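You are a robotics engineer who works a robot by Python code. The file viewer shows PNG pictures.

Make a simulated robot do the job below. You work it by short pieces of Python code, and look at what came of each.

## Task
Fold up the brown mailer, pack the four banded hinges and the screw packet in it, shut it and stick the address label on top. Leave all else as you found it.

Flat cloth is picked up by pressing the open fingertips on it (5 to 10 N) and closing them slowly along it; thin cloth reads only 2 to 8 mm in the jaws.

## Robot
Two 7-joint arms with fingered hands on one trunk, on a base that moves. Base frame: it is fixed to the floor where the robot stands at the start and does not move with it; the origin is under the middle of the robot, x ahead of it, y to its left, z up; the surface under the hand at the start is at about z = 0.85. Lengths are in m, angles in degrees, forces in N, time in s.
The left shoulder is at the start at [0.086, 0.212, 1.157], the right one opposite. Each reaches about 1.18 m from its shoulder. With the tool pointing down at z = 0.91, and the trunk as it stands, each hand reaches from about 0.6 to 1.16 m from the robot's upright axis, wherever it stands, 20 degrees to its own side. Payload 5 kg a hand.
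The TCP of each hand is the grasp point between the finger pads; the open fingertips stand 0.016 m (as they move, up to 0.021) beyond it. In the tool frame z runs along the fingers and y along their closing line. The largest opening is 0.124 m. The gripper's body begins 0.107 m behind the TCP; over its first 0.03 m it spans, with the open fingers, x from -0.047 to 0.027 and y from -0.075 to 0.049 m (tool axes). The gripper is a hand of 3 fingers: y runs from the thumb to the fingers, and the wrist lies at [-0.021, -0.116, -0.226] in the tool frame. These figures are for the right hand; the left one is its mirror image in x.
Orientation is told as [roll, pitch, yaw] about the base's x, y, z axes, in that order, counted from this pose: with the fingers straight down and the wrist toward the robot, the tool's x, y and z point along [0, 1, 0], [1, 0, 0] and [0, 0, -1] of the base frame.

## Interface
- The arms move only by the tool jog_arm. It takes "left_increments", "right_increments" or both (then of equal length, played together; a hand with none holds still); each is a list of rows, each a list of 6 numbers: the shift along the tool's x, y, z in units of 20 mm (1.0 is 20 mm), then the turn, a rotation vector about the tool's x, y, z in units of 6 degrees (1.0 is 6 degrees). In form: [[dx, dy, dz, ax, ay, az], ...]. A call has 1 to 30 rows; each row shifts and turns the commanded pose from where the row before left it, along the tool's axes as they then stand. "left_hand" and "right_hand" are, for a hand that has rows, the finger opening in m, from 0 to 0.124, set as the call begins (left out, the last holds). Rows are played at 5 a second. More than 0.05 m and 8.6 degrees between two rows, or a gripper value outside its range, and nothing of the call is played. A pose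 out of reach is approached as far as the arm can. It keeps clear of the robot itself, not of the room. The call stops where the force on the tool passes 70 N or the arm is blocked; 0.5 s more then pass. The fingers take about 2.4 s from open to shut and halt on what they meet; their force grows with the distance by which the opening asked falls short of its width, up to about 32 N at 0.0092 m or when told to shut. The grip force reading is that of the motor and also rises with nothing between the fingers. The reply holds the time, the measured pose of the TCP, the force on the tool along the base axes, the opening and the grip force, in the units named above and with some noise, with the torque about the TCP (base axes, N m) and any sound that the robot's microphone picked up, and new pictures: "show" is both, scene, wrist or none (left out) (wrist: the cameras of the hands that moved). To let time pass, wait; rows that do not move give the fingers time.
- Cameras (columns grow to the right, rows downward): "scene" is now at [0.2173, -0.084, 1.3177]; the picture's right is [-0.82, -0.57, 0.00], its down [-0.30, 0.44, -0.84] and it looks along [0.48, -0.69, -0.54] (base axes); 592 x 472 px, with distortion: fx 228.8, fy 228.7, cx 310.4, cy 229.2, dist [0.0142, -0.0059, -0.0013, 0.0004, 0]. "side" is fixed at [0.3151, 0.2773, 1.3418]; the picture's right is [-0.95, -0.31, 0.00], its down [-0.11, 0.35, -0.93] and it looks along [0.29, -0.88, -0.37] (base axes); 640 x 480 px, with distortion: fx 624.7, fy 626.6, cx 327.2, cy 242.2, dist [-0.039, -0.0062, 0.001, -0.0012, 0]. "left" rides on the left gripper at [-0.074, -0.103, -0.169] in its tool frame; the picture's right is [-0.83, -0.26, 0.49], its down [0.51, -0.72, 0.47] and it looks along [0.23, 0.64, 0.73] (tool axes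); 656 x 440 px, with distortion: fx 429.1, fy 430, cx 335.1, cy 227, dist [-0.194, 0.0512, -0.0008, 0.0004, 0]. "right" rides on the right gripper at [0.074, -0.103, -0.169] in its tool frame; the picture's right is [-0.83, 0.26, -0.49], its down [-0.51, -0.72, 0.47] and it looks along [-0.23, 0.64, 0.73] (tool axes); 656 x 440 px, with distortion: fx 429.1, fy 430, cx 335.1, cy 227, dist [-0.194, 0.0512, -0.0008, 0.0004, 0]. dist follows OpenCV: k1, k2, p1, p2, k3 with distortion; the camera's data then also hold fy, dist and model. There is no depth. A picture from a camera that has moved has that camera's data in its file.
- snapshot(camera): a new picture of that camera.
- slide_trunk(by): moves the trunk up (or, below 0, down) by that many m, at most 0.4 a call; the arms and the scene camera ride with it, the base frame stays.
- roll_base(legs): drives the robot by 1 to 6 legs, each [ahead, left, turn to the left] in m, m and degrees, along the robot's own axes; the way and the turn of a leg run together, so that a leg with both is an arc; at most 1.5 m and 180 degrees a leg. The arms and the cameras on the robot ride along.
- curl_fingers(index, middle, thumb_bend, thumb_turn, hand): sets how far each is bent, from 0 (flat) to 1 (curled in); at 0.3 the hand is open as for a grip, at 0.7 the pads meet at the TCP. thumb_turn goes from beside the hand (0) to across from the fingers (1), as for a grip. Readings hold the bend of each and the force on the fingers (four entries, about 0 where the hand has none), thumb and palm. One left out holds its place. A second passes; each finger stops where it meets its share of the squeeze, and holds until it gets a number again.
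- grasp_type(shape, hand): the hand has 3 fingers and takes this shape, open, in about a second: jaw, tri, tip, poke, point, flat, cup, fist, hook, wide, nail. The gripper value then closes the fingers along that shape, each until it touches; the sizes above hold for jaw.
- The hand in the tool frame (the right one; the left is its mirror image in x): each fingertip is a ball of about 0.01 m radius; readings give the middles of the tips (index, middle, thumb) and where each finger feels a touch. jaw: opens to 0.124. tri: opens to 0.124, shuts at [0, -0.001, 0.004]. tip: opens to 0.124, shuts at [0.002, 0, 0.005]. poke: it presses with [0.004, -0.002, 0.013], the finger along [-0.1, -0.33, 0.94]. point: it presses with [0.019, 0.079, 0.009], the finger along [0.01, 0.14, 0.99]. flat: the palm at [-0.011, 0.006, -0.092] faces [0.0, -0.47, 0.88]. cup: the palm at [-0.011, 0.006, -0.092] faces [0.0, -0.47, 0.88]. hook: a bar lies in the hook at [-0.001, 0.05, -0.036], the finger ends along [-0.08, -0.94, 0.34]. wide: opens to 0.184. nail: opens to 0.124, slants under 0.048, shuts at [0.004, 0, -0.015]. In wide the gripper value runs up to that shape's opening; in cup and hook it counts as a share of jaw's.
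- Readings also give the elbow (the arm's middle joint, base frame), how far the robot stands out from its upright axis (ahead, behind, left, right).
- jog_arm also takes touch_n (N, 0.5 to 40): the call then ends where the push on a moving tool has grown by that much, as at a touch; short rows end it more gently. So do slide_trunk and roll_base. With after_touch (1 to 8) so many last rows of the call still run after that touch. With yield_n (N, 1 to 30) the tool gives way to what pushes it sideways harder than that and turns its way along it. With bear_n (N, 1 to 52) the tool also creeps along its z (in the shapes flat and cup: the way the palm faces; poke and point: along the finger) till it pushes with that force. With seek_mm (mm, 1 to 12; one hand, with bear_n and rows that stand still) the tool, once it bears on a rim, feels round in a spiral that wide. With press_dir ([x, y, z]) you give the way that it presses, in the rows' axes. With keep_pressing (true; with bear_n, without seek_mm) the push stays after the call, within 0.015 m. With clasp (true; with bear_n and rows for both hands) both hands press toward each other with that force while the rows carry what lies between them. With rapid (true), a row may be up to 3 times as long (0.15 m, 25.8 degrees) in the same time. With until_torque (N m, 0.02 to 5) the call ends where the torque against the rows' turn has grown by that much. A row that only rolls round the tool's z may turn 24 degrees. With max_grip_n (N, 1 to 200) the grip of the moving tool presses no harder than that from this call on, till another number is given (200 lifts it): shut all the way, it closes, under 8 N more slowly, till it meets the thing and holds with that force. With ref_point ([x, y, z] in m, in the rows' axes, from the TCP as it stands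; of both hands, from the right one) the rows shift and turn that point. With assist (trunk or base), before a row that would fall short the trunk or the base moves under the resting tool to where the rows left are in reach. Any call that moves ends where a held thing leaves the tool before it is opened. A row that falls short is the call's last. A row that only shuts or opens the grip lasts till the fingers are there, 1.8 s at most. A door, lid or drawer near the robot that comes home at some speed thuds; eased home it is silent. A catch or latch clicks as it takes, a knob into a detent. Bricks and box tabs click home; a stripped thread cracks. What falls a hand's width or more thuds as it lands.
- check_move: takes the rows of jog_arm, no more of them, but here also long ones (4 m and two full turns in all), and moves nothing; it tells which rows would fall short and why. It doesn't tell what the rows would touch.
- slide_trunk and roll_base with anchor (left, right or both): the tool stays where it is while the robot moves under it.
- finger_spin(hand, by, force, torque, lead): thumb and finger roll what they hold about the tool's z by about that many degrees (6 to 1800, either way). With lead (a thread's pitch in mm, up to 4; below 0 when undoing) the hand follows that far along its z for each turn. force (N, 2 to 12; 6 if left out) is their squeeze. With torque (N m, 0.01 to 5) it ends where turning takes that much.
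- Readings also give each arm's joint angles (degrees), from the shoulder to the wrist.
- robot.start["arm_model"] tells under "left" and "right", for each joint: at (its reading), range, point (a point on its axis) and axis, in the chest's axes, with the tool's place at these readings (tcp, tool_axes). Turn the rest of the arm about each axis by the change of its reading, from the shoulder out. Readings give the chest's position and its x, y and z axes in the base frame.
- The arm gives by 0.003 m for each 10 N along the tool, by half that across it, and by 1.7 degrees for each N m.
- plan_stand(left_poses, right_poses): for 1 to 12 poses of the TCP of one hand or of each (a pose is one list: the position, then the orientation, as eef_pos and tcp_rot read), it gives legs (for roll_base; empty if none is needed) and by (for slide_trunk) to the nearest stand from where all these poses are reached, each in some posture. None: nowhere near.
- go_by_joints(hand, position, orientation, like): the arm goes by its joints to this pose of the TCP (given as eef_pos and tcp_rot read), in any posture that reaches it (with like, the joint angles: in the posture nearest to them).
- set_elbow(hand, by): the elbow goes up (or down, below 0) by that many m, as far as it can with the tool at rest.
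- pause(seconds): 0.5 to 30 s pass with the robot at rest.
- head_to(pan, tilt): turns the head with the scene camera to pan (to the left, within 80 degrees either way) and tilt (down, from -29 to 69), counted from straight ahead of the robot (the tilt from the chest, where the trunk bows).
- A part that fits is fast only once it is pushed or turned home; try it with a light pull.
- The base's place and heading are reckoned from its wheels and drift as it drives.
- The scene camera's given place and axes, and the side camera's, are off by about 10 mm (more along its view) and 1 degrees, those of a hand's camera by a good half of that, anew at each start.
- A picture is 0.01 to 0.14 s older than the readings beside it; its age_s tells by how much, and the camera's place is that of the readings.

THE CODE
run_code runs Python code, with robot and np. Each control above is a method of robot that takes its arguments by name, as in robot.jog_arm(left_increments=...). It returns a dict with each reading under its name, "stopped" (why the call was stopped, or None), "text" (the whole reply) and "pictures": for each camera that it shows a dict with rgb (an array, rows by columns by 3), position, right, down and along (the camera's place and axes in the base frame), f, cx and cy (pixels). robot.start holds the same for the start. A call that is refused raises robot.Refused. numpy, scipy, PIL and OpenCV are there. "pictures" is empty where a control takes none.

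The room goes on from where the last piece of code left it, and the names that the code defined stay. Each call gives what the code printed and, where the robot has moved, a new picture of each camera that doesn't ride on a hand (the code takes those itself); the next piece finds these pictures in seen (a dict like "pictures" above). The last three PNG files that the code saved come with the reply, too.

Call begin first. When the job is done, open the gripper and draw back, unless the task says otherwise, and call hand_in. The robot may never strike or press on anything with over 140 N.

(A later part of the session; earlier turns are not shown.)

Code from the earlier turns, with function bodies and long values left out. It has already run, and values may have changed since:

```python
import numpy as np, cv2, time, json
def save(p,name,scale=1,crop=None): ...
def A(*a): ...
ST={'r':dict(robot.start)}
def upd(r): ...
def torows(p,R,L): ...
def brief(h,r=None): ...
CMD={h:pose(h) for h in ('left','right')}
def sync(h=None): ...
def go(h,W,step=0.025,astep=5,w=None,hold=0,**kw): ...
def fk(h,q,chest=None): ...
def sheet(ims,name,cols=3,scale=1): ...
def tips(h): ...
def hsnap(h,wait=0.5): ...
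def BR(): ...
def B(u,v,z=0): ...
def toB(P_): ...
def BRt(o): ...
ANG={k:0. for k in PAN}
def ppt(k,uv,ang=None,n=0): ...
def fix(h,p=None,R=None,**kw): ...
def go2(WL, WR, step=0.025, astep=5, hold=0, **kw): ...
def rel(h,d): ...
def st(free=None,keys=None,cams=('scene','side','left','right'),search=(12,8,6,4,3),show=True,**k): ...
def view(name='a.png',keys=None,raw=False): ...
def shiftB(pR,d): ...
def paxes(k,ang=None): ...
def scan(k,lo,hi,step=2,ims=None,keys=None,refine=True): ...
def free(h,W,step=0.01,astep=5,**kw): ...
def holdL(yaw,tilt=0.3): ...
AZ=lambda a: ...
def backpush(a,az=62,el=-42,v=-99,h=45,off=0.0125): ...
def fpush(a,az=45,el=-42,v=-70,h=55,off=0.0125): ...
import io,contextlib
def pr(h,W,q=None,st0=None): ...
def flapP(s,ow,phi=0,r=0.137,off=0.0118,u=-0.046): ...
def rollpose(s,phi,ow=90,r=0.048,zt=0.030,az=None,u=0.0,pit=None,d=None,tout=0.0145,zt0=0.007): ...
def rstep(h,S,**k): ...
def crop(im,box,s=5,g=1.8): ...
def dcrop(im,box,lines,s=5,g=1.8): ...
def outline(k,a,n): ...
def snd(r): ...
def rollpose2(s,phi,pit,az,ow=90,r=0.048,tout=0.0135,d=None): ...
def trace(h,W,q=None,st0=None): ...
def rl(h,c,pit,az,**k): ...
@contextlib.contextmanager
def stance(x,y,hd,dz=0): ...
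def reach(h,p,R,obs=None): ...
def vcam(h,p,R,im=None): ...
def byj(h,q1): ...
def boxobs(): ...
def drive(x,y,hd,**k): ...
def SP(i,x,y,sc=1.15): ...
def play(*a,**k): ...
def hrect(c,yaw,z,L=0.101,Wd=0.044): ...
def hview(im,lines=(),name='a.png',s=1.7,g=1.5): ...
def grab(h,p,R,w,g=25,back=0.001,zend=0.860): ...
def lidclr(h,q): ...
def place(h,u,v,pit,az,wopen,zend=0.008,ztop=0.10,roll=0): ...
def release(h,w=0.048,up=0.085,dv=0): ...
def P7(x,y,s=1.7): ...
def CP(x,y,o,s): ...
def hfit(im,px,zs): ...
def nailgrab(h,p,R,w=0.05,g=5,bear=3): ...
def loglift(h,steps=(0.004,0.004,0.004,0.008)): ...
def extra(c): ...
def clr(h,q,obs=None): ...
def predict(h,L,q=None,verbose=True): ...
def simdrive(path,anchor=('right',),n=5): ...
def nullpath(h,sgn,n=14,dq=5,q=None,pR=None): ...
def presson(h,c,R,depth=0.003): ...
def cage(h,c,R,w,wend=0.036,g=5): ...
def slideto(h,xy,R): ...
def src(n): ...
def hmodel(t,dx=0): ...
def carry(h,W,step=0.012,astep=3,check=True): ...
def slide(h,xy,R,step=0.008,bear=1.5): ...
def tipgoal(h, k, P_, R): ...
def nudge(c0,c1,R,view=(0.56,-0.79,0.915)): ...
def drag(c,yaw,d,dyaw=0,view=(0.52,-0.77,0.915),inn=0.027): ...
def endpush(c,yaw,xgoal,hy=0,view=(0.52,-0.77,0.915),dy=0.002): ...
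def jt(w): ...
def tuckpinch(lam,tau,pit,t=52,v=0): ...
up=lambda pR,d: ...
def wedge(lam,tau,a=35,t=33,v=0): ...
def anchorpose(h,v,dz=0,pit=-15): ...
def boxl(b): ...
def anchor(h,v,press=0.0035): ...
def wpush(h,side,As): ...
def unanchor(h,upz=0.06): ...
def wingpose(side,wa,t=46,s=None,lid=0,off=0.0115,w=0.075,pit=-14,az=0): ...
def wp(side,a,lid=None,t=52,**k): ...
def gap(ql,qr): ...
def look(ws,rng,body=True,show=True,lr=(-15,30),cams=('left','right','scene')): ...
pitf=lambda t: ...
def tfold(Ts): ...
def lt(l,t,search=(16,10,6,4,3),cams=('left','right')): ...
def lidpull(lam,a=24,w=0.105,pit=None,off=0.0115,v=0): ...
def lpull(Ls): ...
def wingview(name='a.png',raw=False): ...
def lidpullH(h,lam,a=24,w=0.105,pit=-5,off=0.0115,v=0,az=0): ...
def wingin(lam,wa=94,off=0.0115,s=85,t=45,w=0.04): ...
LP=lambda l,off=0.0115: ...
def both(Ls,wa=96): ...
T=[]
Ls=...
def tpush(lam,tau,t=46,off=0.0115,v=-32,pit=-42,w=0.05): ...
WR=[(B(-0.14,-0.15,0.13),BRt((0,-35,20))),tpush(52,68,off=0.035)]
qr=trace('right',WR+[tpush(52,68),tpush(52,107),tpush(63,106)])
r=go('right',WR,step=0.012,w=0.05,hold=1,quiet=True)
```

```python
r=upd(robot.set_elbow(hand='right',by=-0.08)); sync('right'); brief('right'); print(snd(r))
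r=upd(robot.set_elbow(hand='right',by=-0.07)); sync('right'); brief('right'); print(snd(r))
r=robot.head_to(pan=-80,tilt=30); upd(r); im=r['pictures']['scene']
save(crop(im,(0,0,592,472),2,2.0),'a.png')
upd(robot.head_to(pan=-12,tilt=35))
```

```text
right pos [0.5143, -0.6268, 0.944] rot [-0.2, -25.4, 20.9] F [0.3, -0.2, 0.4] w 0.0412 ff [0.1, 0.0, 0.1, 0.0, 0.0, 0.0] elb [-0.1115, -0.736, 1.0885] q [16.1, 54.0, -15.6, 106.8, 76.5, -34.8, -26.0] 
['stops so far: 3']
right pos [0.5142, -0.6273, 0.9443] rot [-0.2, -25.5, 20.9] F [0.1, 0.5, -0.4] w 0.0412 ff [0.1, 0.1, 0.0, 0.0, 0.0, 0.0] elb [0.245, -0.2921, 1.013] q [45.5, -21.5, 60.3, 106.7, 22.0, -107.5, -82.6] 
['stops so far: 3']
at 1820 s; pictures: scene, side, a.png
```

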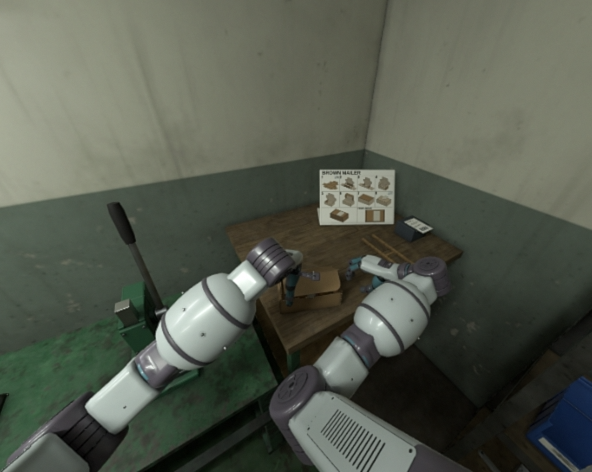

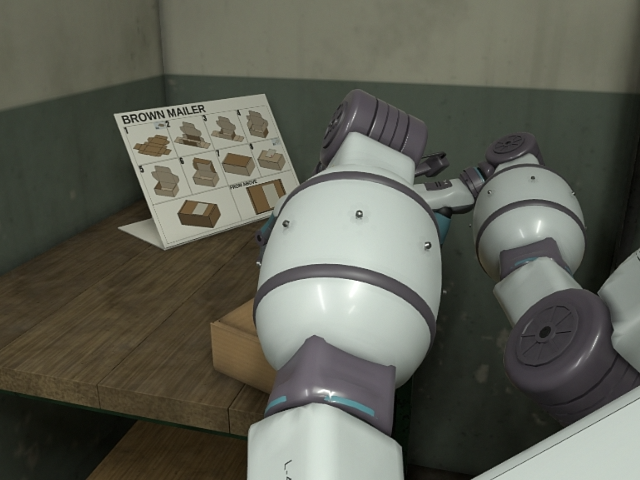

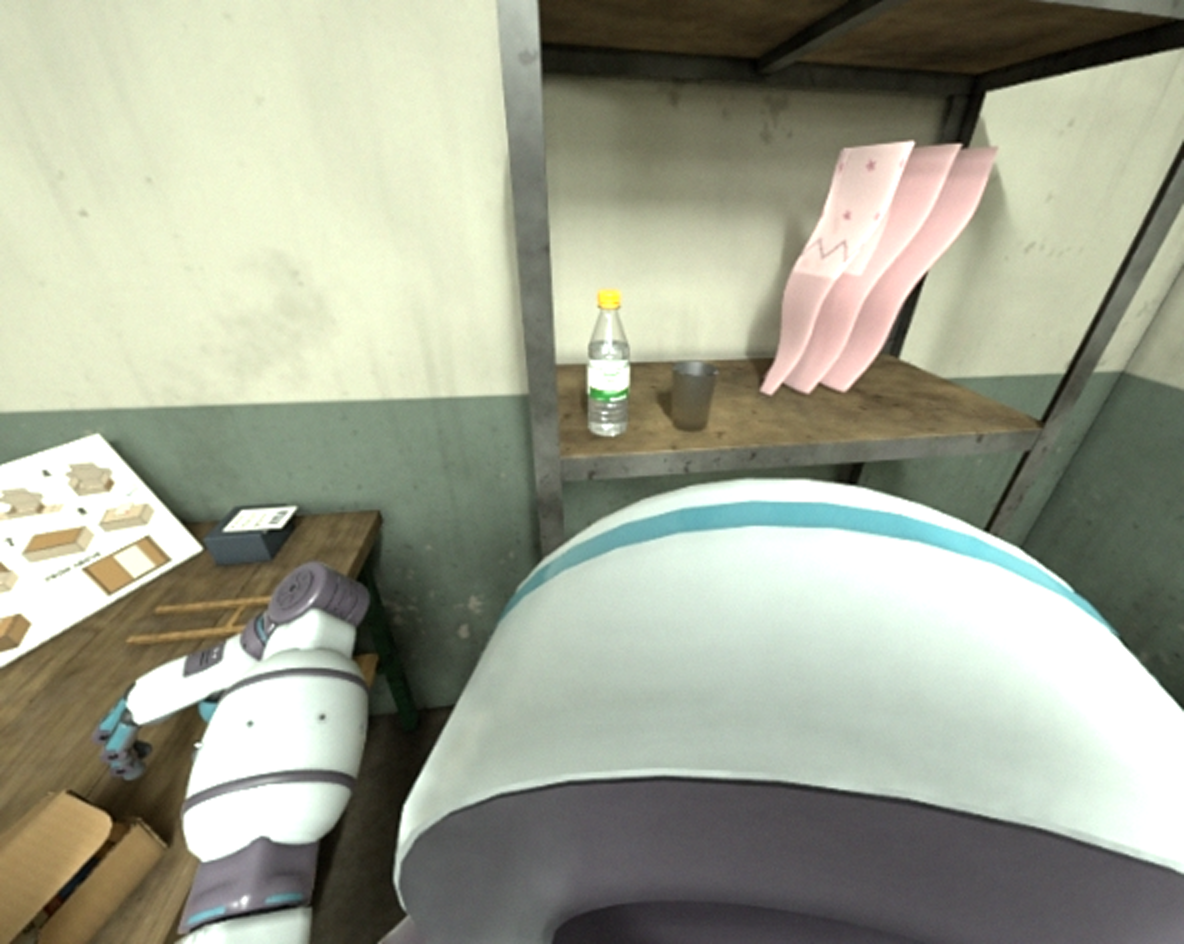

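```python
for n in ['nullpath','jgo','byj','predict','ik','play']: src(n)
print(robot.check_move(right_increments=torows(*CMD['right'],[(B(-0.10,-0.14,0.14),BRt((0,-20,15)))]))['text'])
```

```text
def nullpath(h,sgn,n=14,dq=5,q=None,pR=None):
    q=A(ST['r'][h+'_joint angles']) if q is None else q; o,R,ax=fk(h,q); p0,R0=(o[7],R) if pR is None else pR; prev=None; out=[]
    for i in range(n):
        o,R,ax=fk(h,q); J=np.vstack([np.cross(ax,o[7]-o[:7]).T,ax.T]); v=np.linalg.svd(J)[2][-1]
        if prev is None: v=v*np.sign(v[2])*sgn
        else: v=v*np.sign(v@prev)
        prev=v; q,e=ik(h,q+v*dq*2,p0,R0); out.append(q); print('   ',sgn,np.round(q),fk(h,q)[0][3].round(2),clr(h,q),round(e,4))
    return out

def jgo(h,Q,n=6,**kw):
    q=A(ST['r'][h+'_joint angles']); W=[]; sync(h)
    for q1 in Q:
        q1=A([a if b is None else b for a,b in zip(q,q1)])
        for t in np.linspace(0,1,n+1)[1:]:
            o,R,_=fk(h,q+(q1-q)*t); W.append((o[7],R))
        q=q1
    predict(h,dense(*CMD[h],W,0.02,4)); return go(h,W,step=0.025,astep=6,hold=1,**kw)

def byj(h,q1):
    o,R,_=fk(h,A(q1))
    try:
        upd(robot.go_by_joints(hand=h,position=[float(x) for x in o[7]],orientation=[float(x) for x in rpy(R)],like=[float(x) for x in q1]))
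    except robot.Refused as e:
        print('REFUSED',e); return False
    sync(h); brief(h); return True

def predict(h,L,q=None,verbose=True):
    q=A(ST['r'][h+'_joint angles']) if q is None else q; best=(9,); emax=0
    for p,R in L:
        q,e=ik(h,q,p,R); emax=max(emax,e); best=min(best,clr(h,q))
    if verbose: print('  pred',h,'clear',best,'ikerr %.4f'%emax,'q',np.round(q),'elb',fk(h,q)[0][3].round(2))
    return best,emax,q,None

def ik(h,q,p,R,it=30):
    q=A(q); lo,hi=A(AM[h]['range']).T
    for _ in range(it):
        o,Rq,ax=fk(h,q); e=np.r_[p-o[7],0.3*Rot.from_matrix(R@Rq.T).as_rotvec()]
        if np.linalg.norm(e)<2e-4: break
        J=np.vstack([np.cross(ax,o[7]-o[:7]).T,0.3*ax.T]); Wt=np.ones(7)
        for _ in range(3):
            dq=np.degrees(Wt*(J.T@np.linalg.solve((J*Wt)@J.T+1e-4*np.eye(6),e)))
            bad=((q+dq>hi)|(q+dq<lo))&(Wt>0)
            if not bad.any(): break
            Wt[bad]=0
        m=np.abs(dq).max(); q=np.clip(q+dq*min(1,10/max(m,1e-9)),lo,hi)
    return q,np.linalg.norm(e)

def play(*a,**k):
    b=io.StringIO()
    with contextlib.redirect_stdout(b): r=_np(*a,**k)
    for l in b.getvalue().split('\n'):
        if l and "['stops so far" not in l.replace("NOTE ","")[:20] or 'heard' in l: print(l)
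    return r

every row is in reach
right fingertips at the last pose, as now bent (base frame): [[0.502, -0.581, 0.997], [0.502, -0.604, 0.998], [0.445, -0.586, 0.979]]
at 1820 s; pictures: scene, side
```

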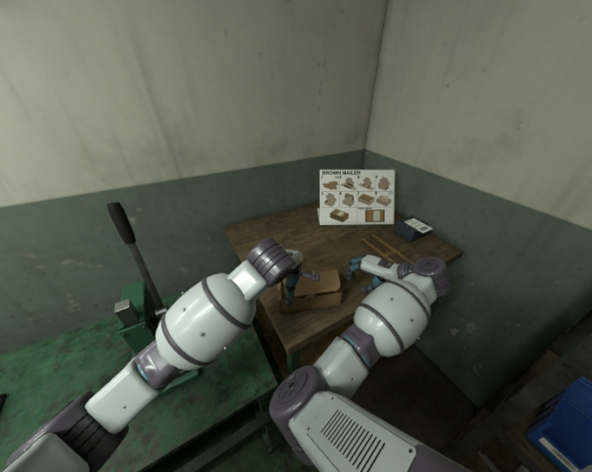

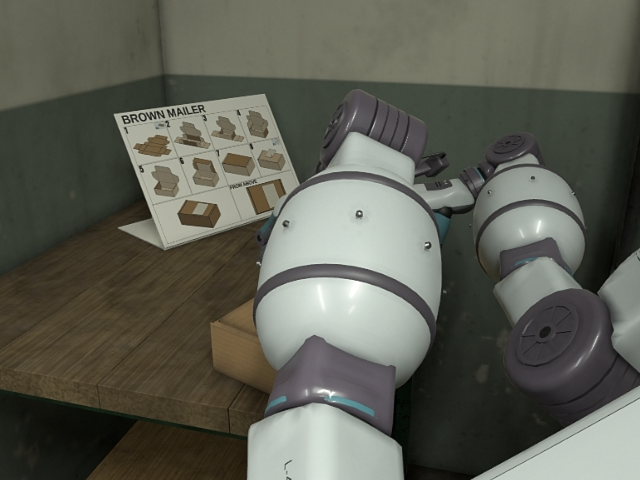

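```python
Qn=nullpath('right',-1,n=16,dq=5)
o,_,_=fk('right',A(ST['r']['right_joint angles'])); print(o.round(3))
```

```text
-1 [  41.  -19.   55.  107.   27. -105.  -78.] [ 0.22 -0.3   0.99] (0.159, 'fore', 'box') 0.0
    -1 [  37.  -16.   50.  107.   31. -103.  -73.] [ 0.19 -0.32  0.97] (0.164, 'fore', 'box') 0.0
    -1 [  33.  -13.   45.  107.   36. -100.  -69.] [ 0.16 -0.34  0.95] (0.171, 'fore', 'box') 0.0
    -1 [ 30.  -9.  40. 107.  40. -97. -64.] [ 0.13 -0.36  0.94] (0.175, 'fore', 'table') 0.0
    -1 [ 27.  -5.  35. 107.  44. -93. -60.] [ 0.1  -0.38  0.92] (0.18, 'fore', 'table') 0.0
    -1 [ 24.  -0.  31. 107.  48. -89. -56.] [ 0.07 -0.41  0.92] (0.186, 'fore', 'table') 0.0
    -1 [ 21.   5.  26. 107.  52. -84. -52.] [ 0.04 -0.44  0.91] (0.194, 'fore', 'table') 0.0
    -1 [ 19.  10.  22. 107.  55. -79. -49.] [ 0.01 -0.47  0.91] (0.178, 'fore', 'shelf') 0.0
    -1 [ 17.  15.  18. 107.  59. -74. -45.] [-0.01 -0.51  0.92] (0.162, 'fore', 'shelf') 0.0
    -1 [ 15.  21.  13. 107.  62. -69. -42.] [-0.04 -0.54  0.93] (0.147, 'fore', 'shelf') 0.0
    -1 [ 14.  26.   9. 107.  65. -63. -39.] [-0.06 -0.58  0.95] (0.132, 'fore', 'shelf') 0.0
    -1 [ 13.  32.   5. 107.  67. -57. -36.] [-0.08 -0.62  0.97] (0.118, 'fore', 'shelf') 0.0
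    -1 [ 13.  38.   0. 107.  70. -52. -33.] [-0.09 -0.65  1.  ] (0.105, 'fore', 'shelf') 0.0
    -1 [ 13.  43.  -5. 107.  72. -46. -31.] [-0.1  -0.68  1.02] (0.089, 'fore', 'shelf') 0.0
    -1 [ 14.  49. -10. 107.  75. -40. -28.] [-0.11 -0.71  1.06] (0.068, 'fore', 'shelf') 0.0
    -1 [ 16.  54. -15. 107.  76. -35. -26.] [-0.11 -0.74  1.09] (0.049, 'upper', 'shelf') 0.0
[[-0.045 -0.272  1.371]
 [-0.069 -0.352  1.371]
 [ 0.022 -0.324  1.264]
 [ 0.245 -0.292  1.014]
 [ 0.291 -0.43   1.024]
 [ 0.333 -0.718  1.099]
 [ 0.379 -0.701  1.074]
 [ 0.513 -0.627  0.945]]
at 1820 s; pictures: none, as the robot has not moved
```

```python
r=upd(robot.set_elbow(hand='right',by=-0.09)); sync('right'); brief('right'); print(snd(r))
def tpush(lam,tau,t=46,off=0.0115,v=-38,pit=-20,w=0.05,az=0):
    F=ppt('tuck',(268.6+t,v),dict(ANG,lid=lam,tuck=tau),-off)[0]; R=BRt((0,pit,az)); tt=jt(w)
    return (F-R@((tt[0]+tt[1])/2),R)
WR=[(B(-0.08,-0.15,0.15),BRt((0,-20,20))),(B(-0.12,-0.09,0.165),BRt((0,-20,8))),tpush(53,63,off=0.035)]
qr=trace('right',WR+[tpush(53,63),tpush(52,107),tpush(63,106)]); print(gap(A(ST['r']['left_joint angles']),qr))
```

```text
right pos [0.5147, -0.6265, 0.944] rot [-0.1, -25.2, 20.9] F [-0.1, 1.0, 0.0] w 0.0412 ff [0.0, 0.0, 0.0, 0.0, 0.1, 0.0] elb [0.1159, -0.3722, 0.9292] q [28.2, -6.8, 37.4, 106.7, 42.2, -94.6, -62.1] 
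['stops so far: 3']
   [-80.0, -150.0, 150.0] (0.189, 'fore', 'table') 0.0 [27.0, -14.0, 34.0, 122.0, 24.0, -93.0, -47.0] [0.12, -0.31, 0.93]
   [-120.0, -90.0, 165.0] (0.233, 'fore', 'table') 0.0 [19.0, -21.0, 23.0, 133.0, 9.0, -86.0, -36.0] [0.08, -0.23, 0.93]
   [-125.0, -34.0, 155.0] (0.252, 'fore', 'table') 0.0 [11.0, -21.0, 9.0, 135.0, -5.0, -77.0, -21.0] [0.02, -0.21, 0.92]
   [-115.0, -34.0, 134.0] (0.239, 'fore', 'table') 0.0 [10.0, -21.0, 10.0, 132.0, -4.0, -73.0, -21.0] [0.02, -0.21, 0.92]
   [-95.0, -34.0, 107.0] (0.215, 'cam', 'box') 0.0 [10.0, -20.0, 10.0, 127.0, -3.0, -69.0, -21.0] [0.02, -0.21, 0.92]
   [-101.0, -34.0, 82.0] (0.199, 'cam', 'table') 0.0 [8.0, -20.0, 11.0, 126.0, -2.0, -66.0, -21.0] [0.0, -0.21, 0.92]
(0.045, 'cam', 'wrist')
at 1821 s; pictures: scene, side
```

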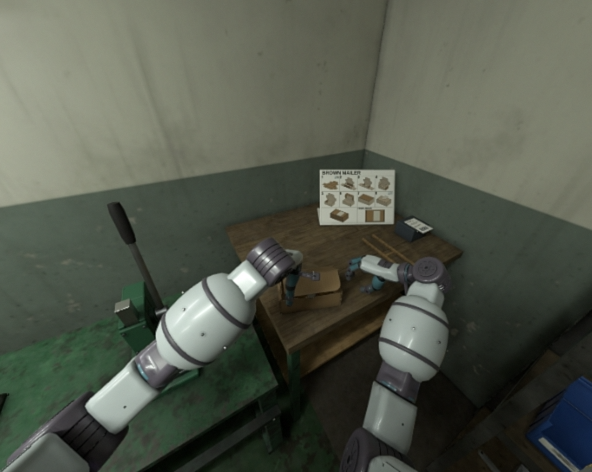

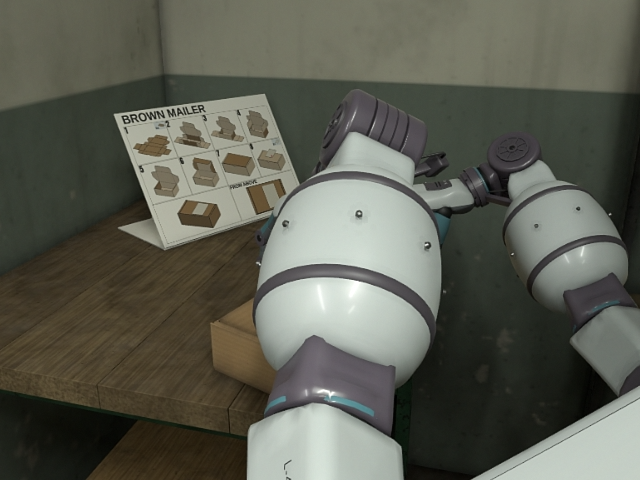

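```python
r=upd(robot.set_elbow(hand='right',by=0.108)); sync('right'); brief('right'); print(snd(r), clr('right',A(r['right_joint angles'])))
WR=[(B(-0.08,-0.15,0.15),BRt((0,-20,20))),(B(-0.12,-0.09,0.165),BRt((0,-20,8))),tpush(53,63,off=0.035)]
qr=trace('right',WR+[tpush(53,63),tpush(52,107),tpush(63,106)])
def lidtop(h,lam,s=50,v=45,az=-50,pit=-5,w=0.004,off=0.0115):
    an=dict(ANG,lid=lam); F=ppt('lid',(139.4+s,v),an,-off)[0]; R=BRt((0,pit,az)); t=jt(w)*A(1 if h=='right' else -1,1,1)
    k=int(np.argmax((t@R.T)@paxes('lid',an)[:,2])); return (F-R@t[k],R)
WL=[up(LP(38,0.02),0.06),(B(0.03,0.07,0.21),BRt((0,-5,-50))),lidtop('left',38,off=0.025),lidtop('left',52),lidtop('left',64)]
ql=trace('left',WL); print(gap(ql,qr))
```

```text
right pos [0.5144, -0.627, 0.944] rot [-0.3, -25.4, 21.0] F [0.8, 0.1, 0.0] w 0.0412 ff [0.0, 0.0, 0.1, 0.0, 0.0, 0.0] elb [0.2697, -0.284, 1.0394] q [49.5, -23.5, 65.4, 106.7, 17.6, -108.9, -87.2] 
['stops so far: 3'] (0.154, 'fore', 'box')
   [-80.0, -150.0, 150.0] (0.169, 'fore', 'box') 0.0 [34.0, -22.0, 43.0, 122.0, 17.0, -97.0, -58.0] [0.18, -0.26, 0.97]
   [-120.0, -90.0, 165.0] (0.232, 'fore', 'table') 0.0 [19.0, -22.0, 24.0, 133.0, 9.0, -86.0, -37.0] [0.08, -0.23, 0.93]
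   [-125.0, -34.0, 155.0] (0.252, 'fore', 'table') 0.0 [11.0, -22.0, 10.0, 135.0, -5.0, -76.0, -22.0] [0.03, -0.2, 0.93]
   [-115.0, -34.0, 134.0] (0.239, 'fore', 'table') 0.0 [10.0, -21.0, 10.0, 132.0, -4.0, -73.0, -22.0] [0.02, -0.2, 0.92]
   [-95.0, -34.0, 107.0] (0.215, 'cam', 'box') 0.0 [11.0, -21.0, 11.0, 127.0, -3.0, -69.0, -22.0] [0.02, -0.21, 0.92]
   [-101.0, -34.0, 82.0] (0.199, 'cam', 'table') 0.0 [8.0, -21.0, 11.0, 126.0, -2.0, -66.0, -22.0] [0.0, -0.2, 0.92]
   [-38.0, 64.0, 227.0] (0.157, 'upper', 'ram') 0.0 [55.0, 15.0, -48.0, 111.0, 21.0, -94.0, 41.0] [0.42, 0.05, 1.06]
   [30.0, 70.0, 210.0] (0.117, 'fore', 'ram') 0.0 [61.0, 19.0, -46.0, 94.0, 51.0, -74.0, 1.0] [0.45, 0.07, 1.1]
   [64.0, 36.0, 131.0] (0.067, 'wrist', 'lid') 0.0 [59.0, 14.0, -49.0, 83.0, 48.0, -66.0, -4.0] [0.44, 0.04, 1.09]
   [43.0, 36.0, 116.0] (0.073, 'wrist', 'lid') 0.0 [57.0, 15.0, -49.0, 86.0, 47.0, -66.0, -2.0] [0.43, 0.05, 1.07]
   [36.0, 36.0, 109.0] (0.075, 'wrist', 'lid') 0.0001 [56.0, 16.0, -50.0, 87.0, 46.0, -66.0, -2.0] [0.42, 0.05, 1.07]
(0.131, 'cam', 'cam')
at 1823 s; pictures: scene, side
```

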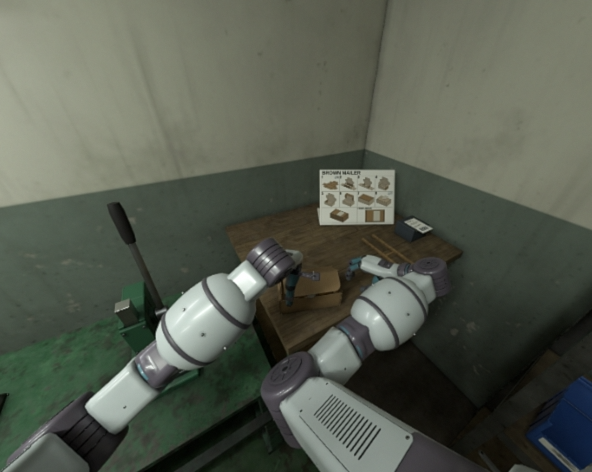

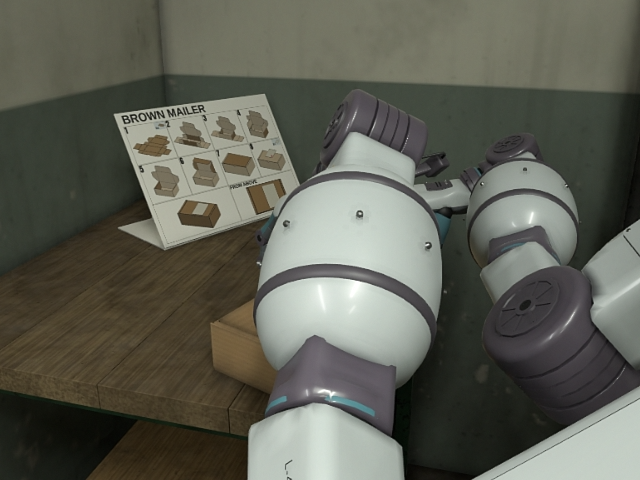

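```python
r=upd(robot.set_elbow(hand='right',by=0.022)); sync('right'); brief('right'); print(snd(r), clr('right',A(r['right_joint angles'])))
qr=trace('right',WR+[tpush(53,63),tpush(52,107),tpush(63,106)])
```

```text
right pos [0.5142, -0.6267, 0.9437] rot [-0.1, -25.3, 20.9] F [-0.1, 0.0, 0.9] w 0.0412 ff [0.1, 0.0, 0.0, 0.0, 0.0, 0.0] elb [-0.1097, -0.71, 1.0538] q [14.2, 48.8, -9.9, 106.6, 74.5, -40.3, -28.2] 
['stops so far: 3'] (0.068, 'fore', 'shelf')
   [-80.0, -150.0, 150.0] (0.075, 'upper', 'shelf') 0.0001 [12.0, 45.0, -5.0, 122.0, 41.0, -55.0, 9.0] [-0.11, -0.69, 1.03]
   [-120.0, -90.0, 165.0] (0.117, 'upper', 'shelf') 0.0 [11.0, 35.0, -8.0, 133.0, 18.0, -70.0, 24.0] [-0.09, -0.62, 0.98]
   [-125.0, -34.0, 155.0] (0.194, 'upper', 'shelf') 0.0 [14.0, 25.0, -16.0, 134.0, 1.0, -78.0, 30.0] [-0.06, -0.56, 0.94]
   [-115.0, -34.0, 134.0] (0.231, 'upper', 'shelf') 0.0 [13.0, 25.0, -17.0, 132.0, 0.0, -75.0, 30.0] [-0.06, -0.55, 0.94]
   [-95.0, -34.0, 107.0] (0.215, 'cam', 'box') 0.0 [13.0, 24.0, -17.0, 127.0, -1.0, -71.0, 30.0] [-0.06, -0.55, 0.94]
   [-101.0, -34.0, 82.0] (0.199, 'cam', 'table') 0.0 [11.0, 24.0, -18.0, 126.0, -2.0, -68.0, 31.0] [-0.08, -0.54, 0.93]
at 1827 s; pictures: scene, side
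```

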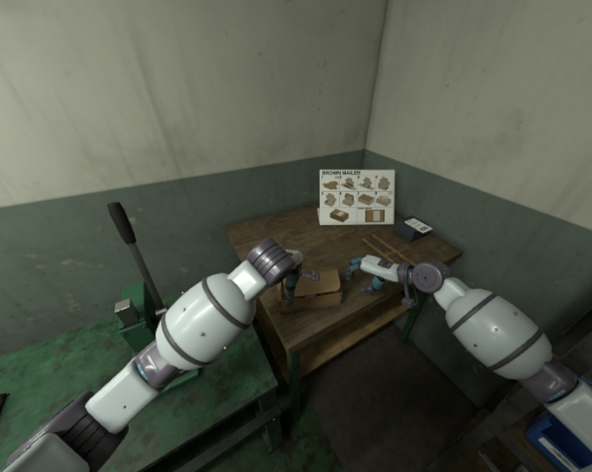

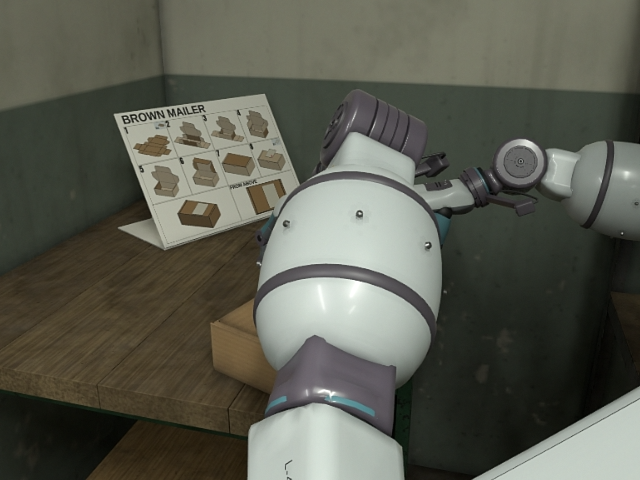

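```python
r=go('right',[(B(-0.06,-0.165,0.12),BRt((0,-20,22)))],step=0.012,quiet=True); print(r['right_elbow'],snd(r))
r=free('left',[LP(48),LP(40),LP(30,0.02)],step=0.005); r=free('left',[rel('left',(0,0,0.05))],step=0.01)
r=go('left',[(B(0.03,0.07,0.225),BRt((0,-5,-50)))],step=0.012,w=0.004,hold=6,quiet=True); print(r['left_elbow'],snd(r))
st(['x','y','th'],['owL','owR','front','back','stL','stR','base'],cams=('left','right','scene'),show=False,search=(8,6,4,3)); scan('lid',20,56,keys=['lid']); lt(ANG['lid'],65); view()
```

```text
[-0.1068, -0.6862, 1.0289] ['stops so far: 3']
[0.4524, 0.0654, 1.1068] ['stops so far: 3']
fit n 291 med 0.64 {'x': 610.7, 'y': -486.0, 'th': -17.7} inT [  1.2 107.8]
scan lid [(50, np.float64(0.109)), (52, np.float64(0.109)), (54, np.float64(0.109)), (46, np.float64(0.109))] fit n 58 med 2.50 {'lid': 50.0} inT [  1.2 107.8]
fit n 82 med 1.50 {'lid': 47.1, 'tuck': 76.3} inT [  1.2 107.8]
at 1836 s; pictures: scene, side, a.png
```

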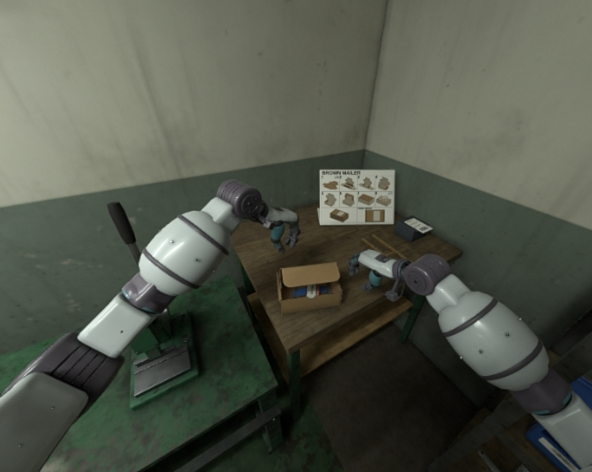

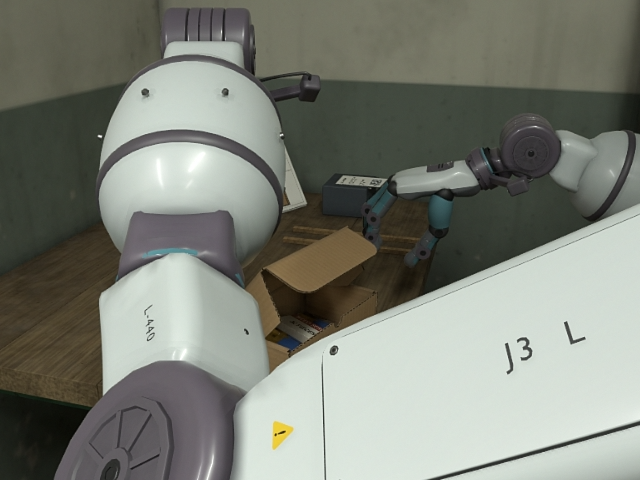

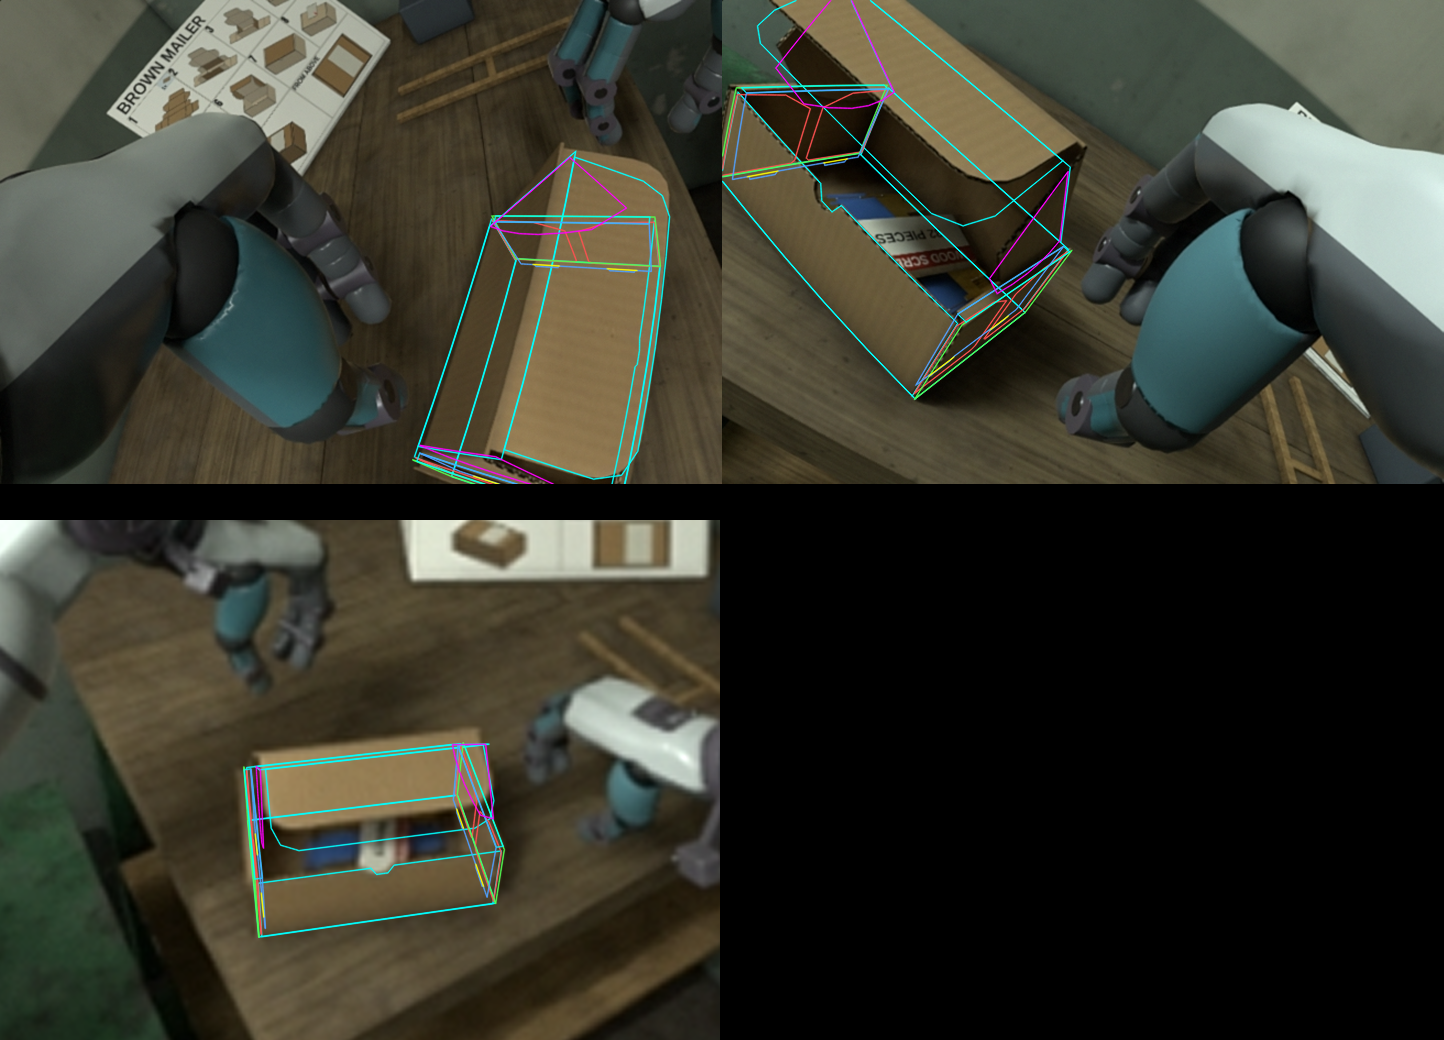

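```python
lt(40,65,cams=('left','right','scene'),search=(8,6,4,3)); l0=ANG['lid']
r=go('left',[lidtop('left',l0,off=0.035)],step=0.01,hold=1,quiet=True); fix('left')
r=go('left',[lidtop('left',l0),lidtop('left',47),lidtop('left',53)],step=0.003,hold=2,quiet=True); print(r['left_finger forces'],r['left_force'],(toB(tips('left'))*1000).round().tolist())
for w_ in [(B(-0.10,-0.145,0.155),BRt((0,-20,16))),(B(-0.125,-0.09,0.17),BRt((0,-20,8))),tpush(52,64,off=0.035)]:
    b=pr('right',[w_]); print(b)
    r=go('right',[w_],step=0.012,w=0.05,quiet=True); print(r['right_elbow'],snd(r))
    if r['stopped']: break
upd(robot.pause(seconds=0.5)); fix('right')
st(['x','y','th'],['owL','owR','front','back','stL','stR','base'],cams=('left','right','scene'),show=False,search=(8,6,4,3)); lt(51,65,search=(8,6,4,3)); view()
```

```text
fit n 202 med 0.87 {'lid': 42.7, 'tuck': 62.4} inT [  1.2 107.8]
[0.0, 0.1, 0.0, 0.1, 3.7, 0.1] [1.7, 0.0, 2.5] [[44.0, 21.0, 113.0], [62.0, 36.0, 113.0], [37.0, 45.0, 111.0]]
((0.107, 'upper', 'shelf'), np.float64(0.0), [9.0, 42.0, -3.0, 127.0, 34.0, -60.0, 14.0], [-0.12, -0.67, 1.01])
[-0.1225, -0.6654, 1.0121] ['stops so far: 3']
((0.135, 'upper', 'shelf'), np.float64(0.0), [11.0, 33.0, -8.0, 134.0, 18.0, -71.0, 24.0], [-0.09, -0.62, 0.97])
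[-0.0952, -0.6149, 0.9684] ['stops so far: 3']
((0.202, 'upper', 'shelf'), np.float64(0.0), [14.0, 24.0, -16.0, 134.0, 0.0, -79.0, 29.0], [-0.05, -0.55, 0.93])
[-0.053, -0.5499, 0.9314] ['stops so far: 3']
fit n 233 med 0.90 {'x': 609.9, 'y': -482.0, 'th': -16.3} inT [  0.7 111.9]
fit n 92 med 0.65 {'lid': 53.7, 'tuck': 63.1} inT [  0.7 111.9]
at 1850 s; pictures: scene, side, a.png
```

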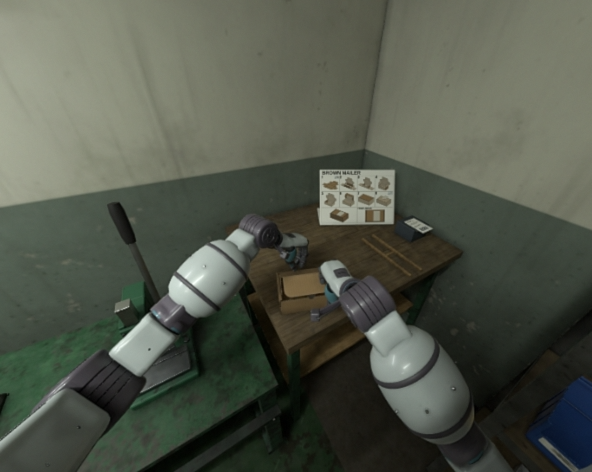

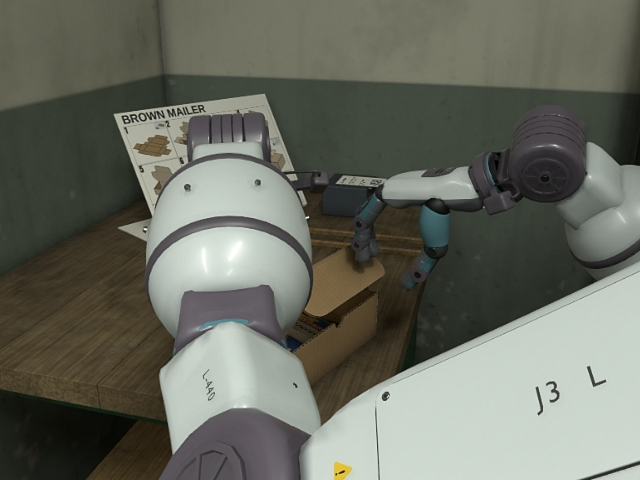

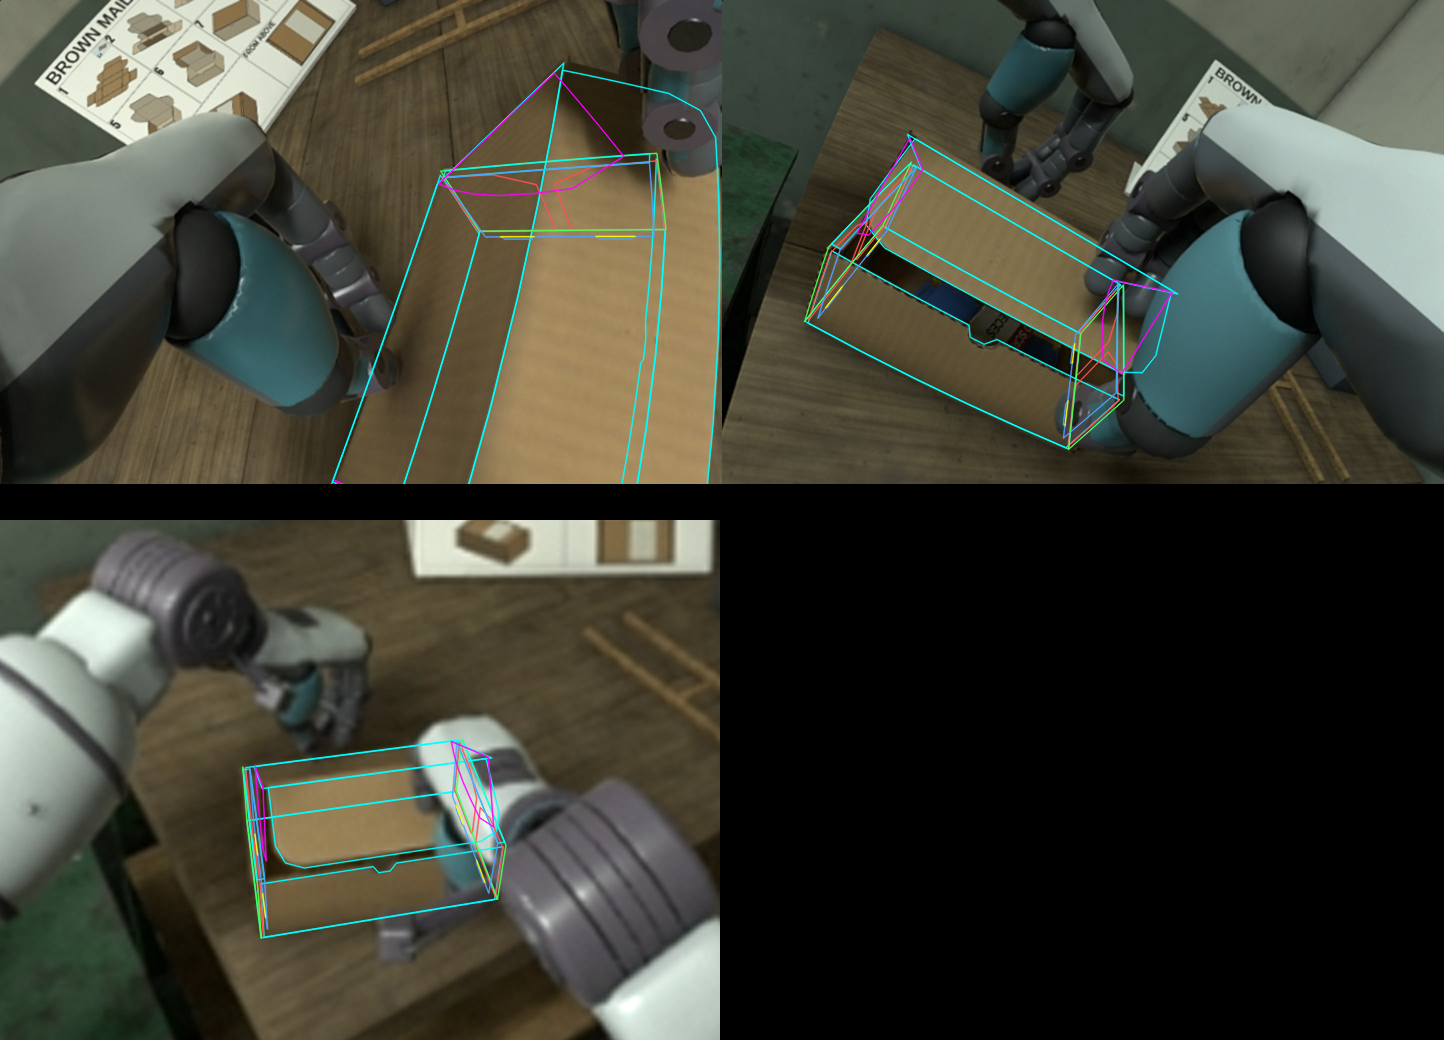

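```python
TP=lambda l,t,**k:tpush(l,t,t=48,v=-12,**k) if 0 else tpush(l,t,48,k.get('off',0.0115),-12)
r=go('right',[TP(53,63,off=0.03)],step=0.008,hold=1,quiet=True); fix('right')
def tgo(LT):
    r=go('right',[TP(l,t) for l,t in LT],step=0.003,quiet=True)
    r=upd(robot.pause(seconds=0.5)); print(LT[-1],(A(r['right_mean force'])@BR()).round(2),r['right_finger forces'][:2],'L',r['left_finger forces'][4],(toB(tips('right'))*1000).round().tolist()[:2],snd(r)); return r
tgo([(53,63),(53,74),(53,85)]); tgo([(53,93),(53,100)])
st(['x','y','th'],['owL','owR','front','back','stL','stR','base'],cams=('left','right','scene'),show=False,search=(6,4,3)); lt(53,98,search=(8,6,4,3)); view()
```

```text
(53, 85) [-1.79  1.34  0.96] [1.7, 0.0] L 0.0 [[-75.0, 1.0, 123.0], [-74.0, -23.0, 124.0]] ['stops so far: 3']
(53, 100) [-3.65 -0.58  2.36] [0.6, 3.8] L 1.6 [[-67.0, 1.0, 114.0], [-68.0, -24.0, 115.0]] ['stops so far: 3']
fit n 222 med 0.97 {'x': 616.4, 'y': -482.9, 'th': -14.9} inT [  7.1 110.6]
fit n 51 med 1.45 {'lid': 53.0, 'tuck': 100.4} inT [  7.1 110.6]
at 1858 s; pictures: scene, side, a.png
```

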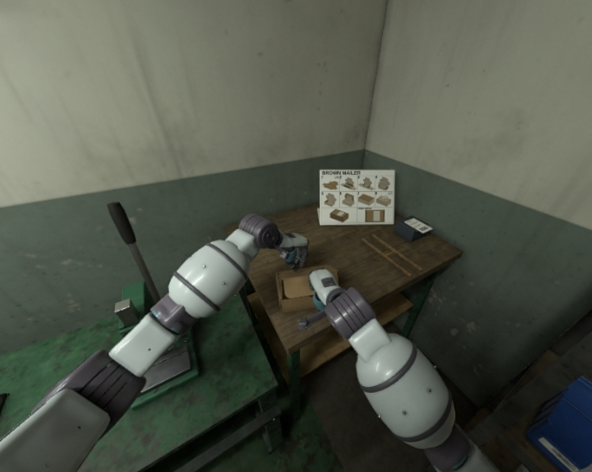

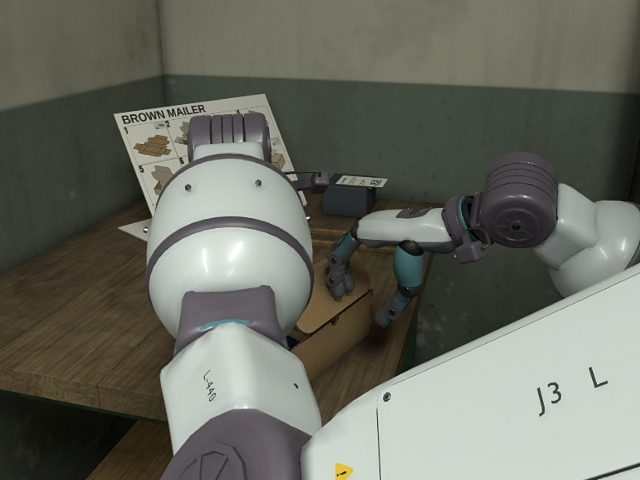

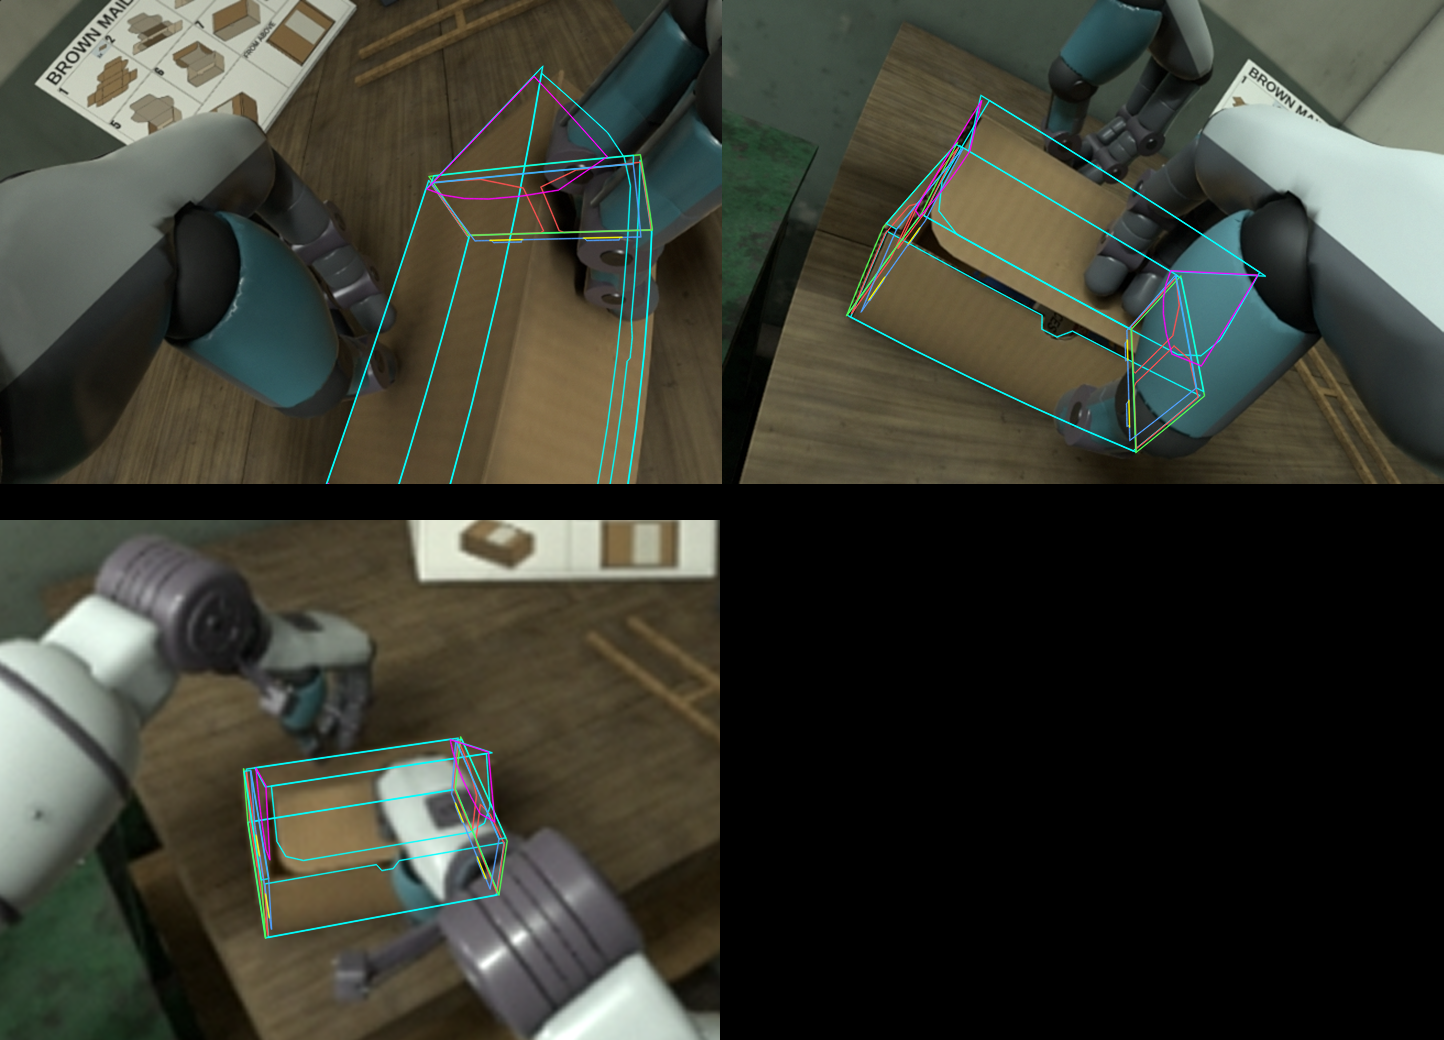

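```python
lt(59,88,search=(8,6,4,3))
r=free('right',[TP(56,80),TP(53,66),TP(50,62,off=0.02)],step=0.004)
r=free('right',[shiftB(CMD['right'],(-0.012,0,0.035))],step=0.008)
r=free('left',[shiftB(CMD['left'],(0.012,0,0.012)),shiftB(CMD['left'],(0.04,0,0.03))],step=0.005)
def backstop(du=0,dz=0,v=0.012,w=0.085):
    R=BRt((0,0,-86)); t=jt(w)*A(-1,1,1); return (B(0.0673+0.0015+0.010+du,v,0.056+dz)-R@((t[0]+t[2])/2),R)
WL=[backstop(0.022,0.075),backstop(0.022),backstop()]
ql=trace('left',WL); print(gap(ql,A(ST['r']['right_joint angles'])))
st(['x','y','th'],['owL','owR','front','back','stL','stR','base'],cams=('left','right','scene'),show=False,search=(6,4,3)); lt(47,66,cams=('left','right','scene'),search=(10,8,6,4,3)); view()
```

```text
fit n 95 med 0.57 {'lid': 57.3, 'tuck': 88.9} inT [  7.1 110.6]
   [105.0, 12.0, 135.0] (0.032, 'cam', 'lid') 0.0 [71.0, 4.0, -49.0, 54.0, 73.0, -75.0, -51.0] [0.47, -0.06, 1.16]
   [105.0, 12.0, 60.0] (0.002, 'wrist', 'lid') 0.0 [68.0, 3.0, -50.0, 48.0, 72.0, -71.0, -57.0] [0.45, -0.07, 1.14]
   [83.0, 12.0, 60.0] (-0.013, 'wrist', 'lid') 0.0 [66.0, 5.0, -50.0, 55.0, 71.0, -71.0, -53.0] [0.45, -0.05, 1.13]
(0.199, 'fore', 'cam')
fit n 213 med 0.65 {'x': 617.5, 'y': -482.3, 'th': -15.3} inT [  8.2 111.1]
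fit n 183 med 1.01 {'lid': 45.9, 'tuck': 63.5} inT [  8.2 111.1]
at 1866 s; pictures: scene, side, a.png
```

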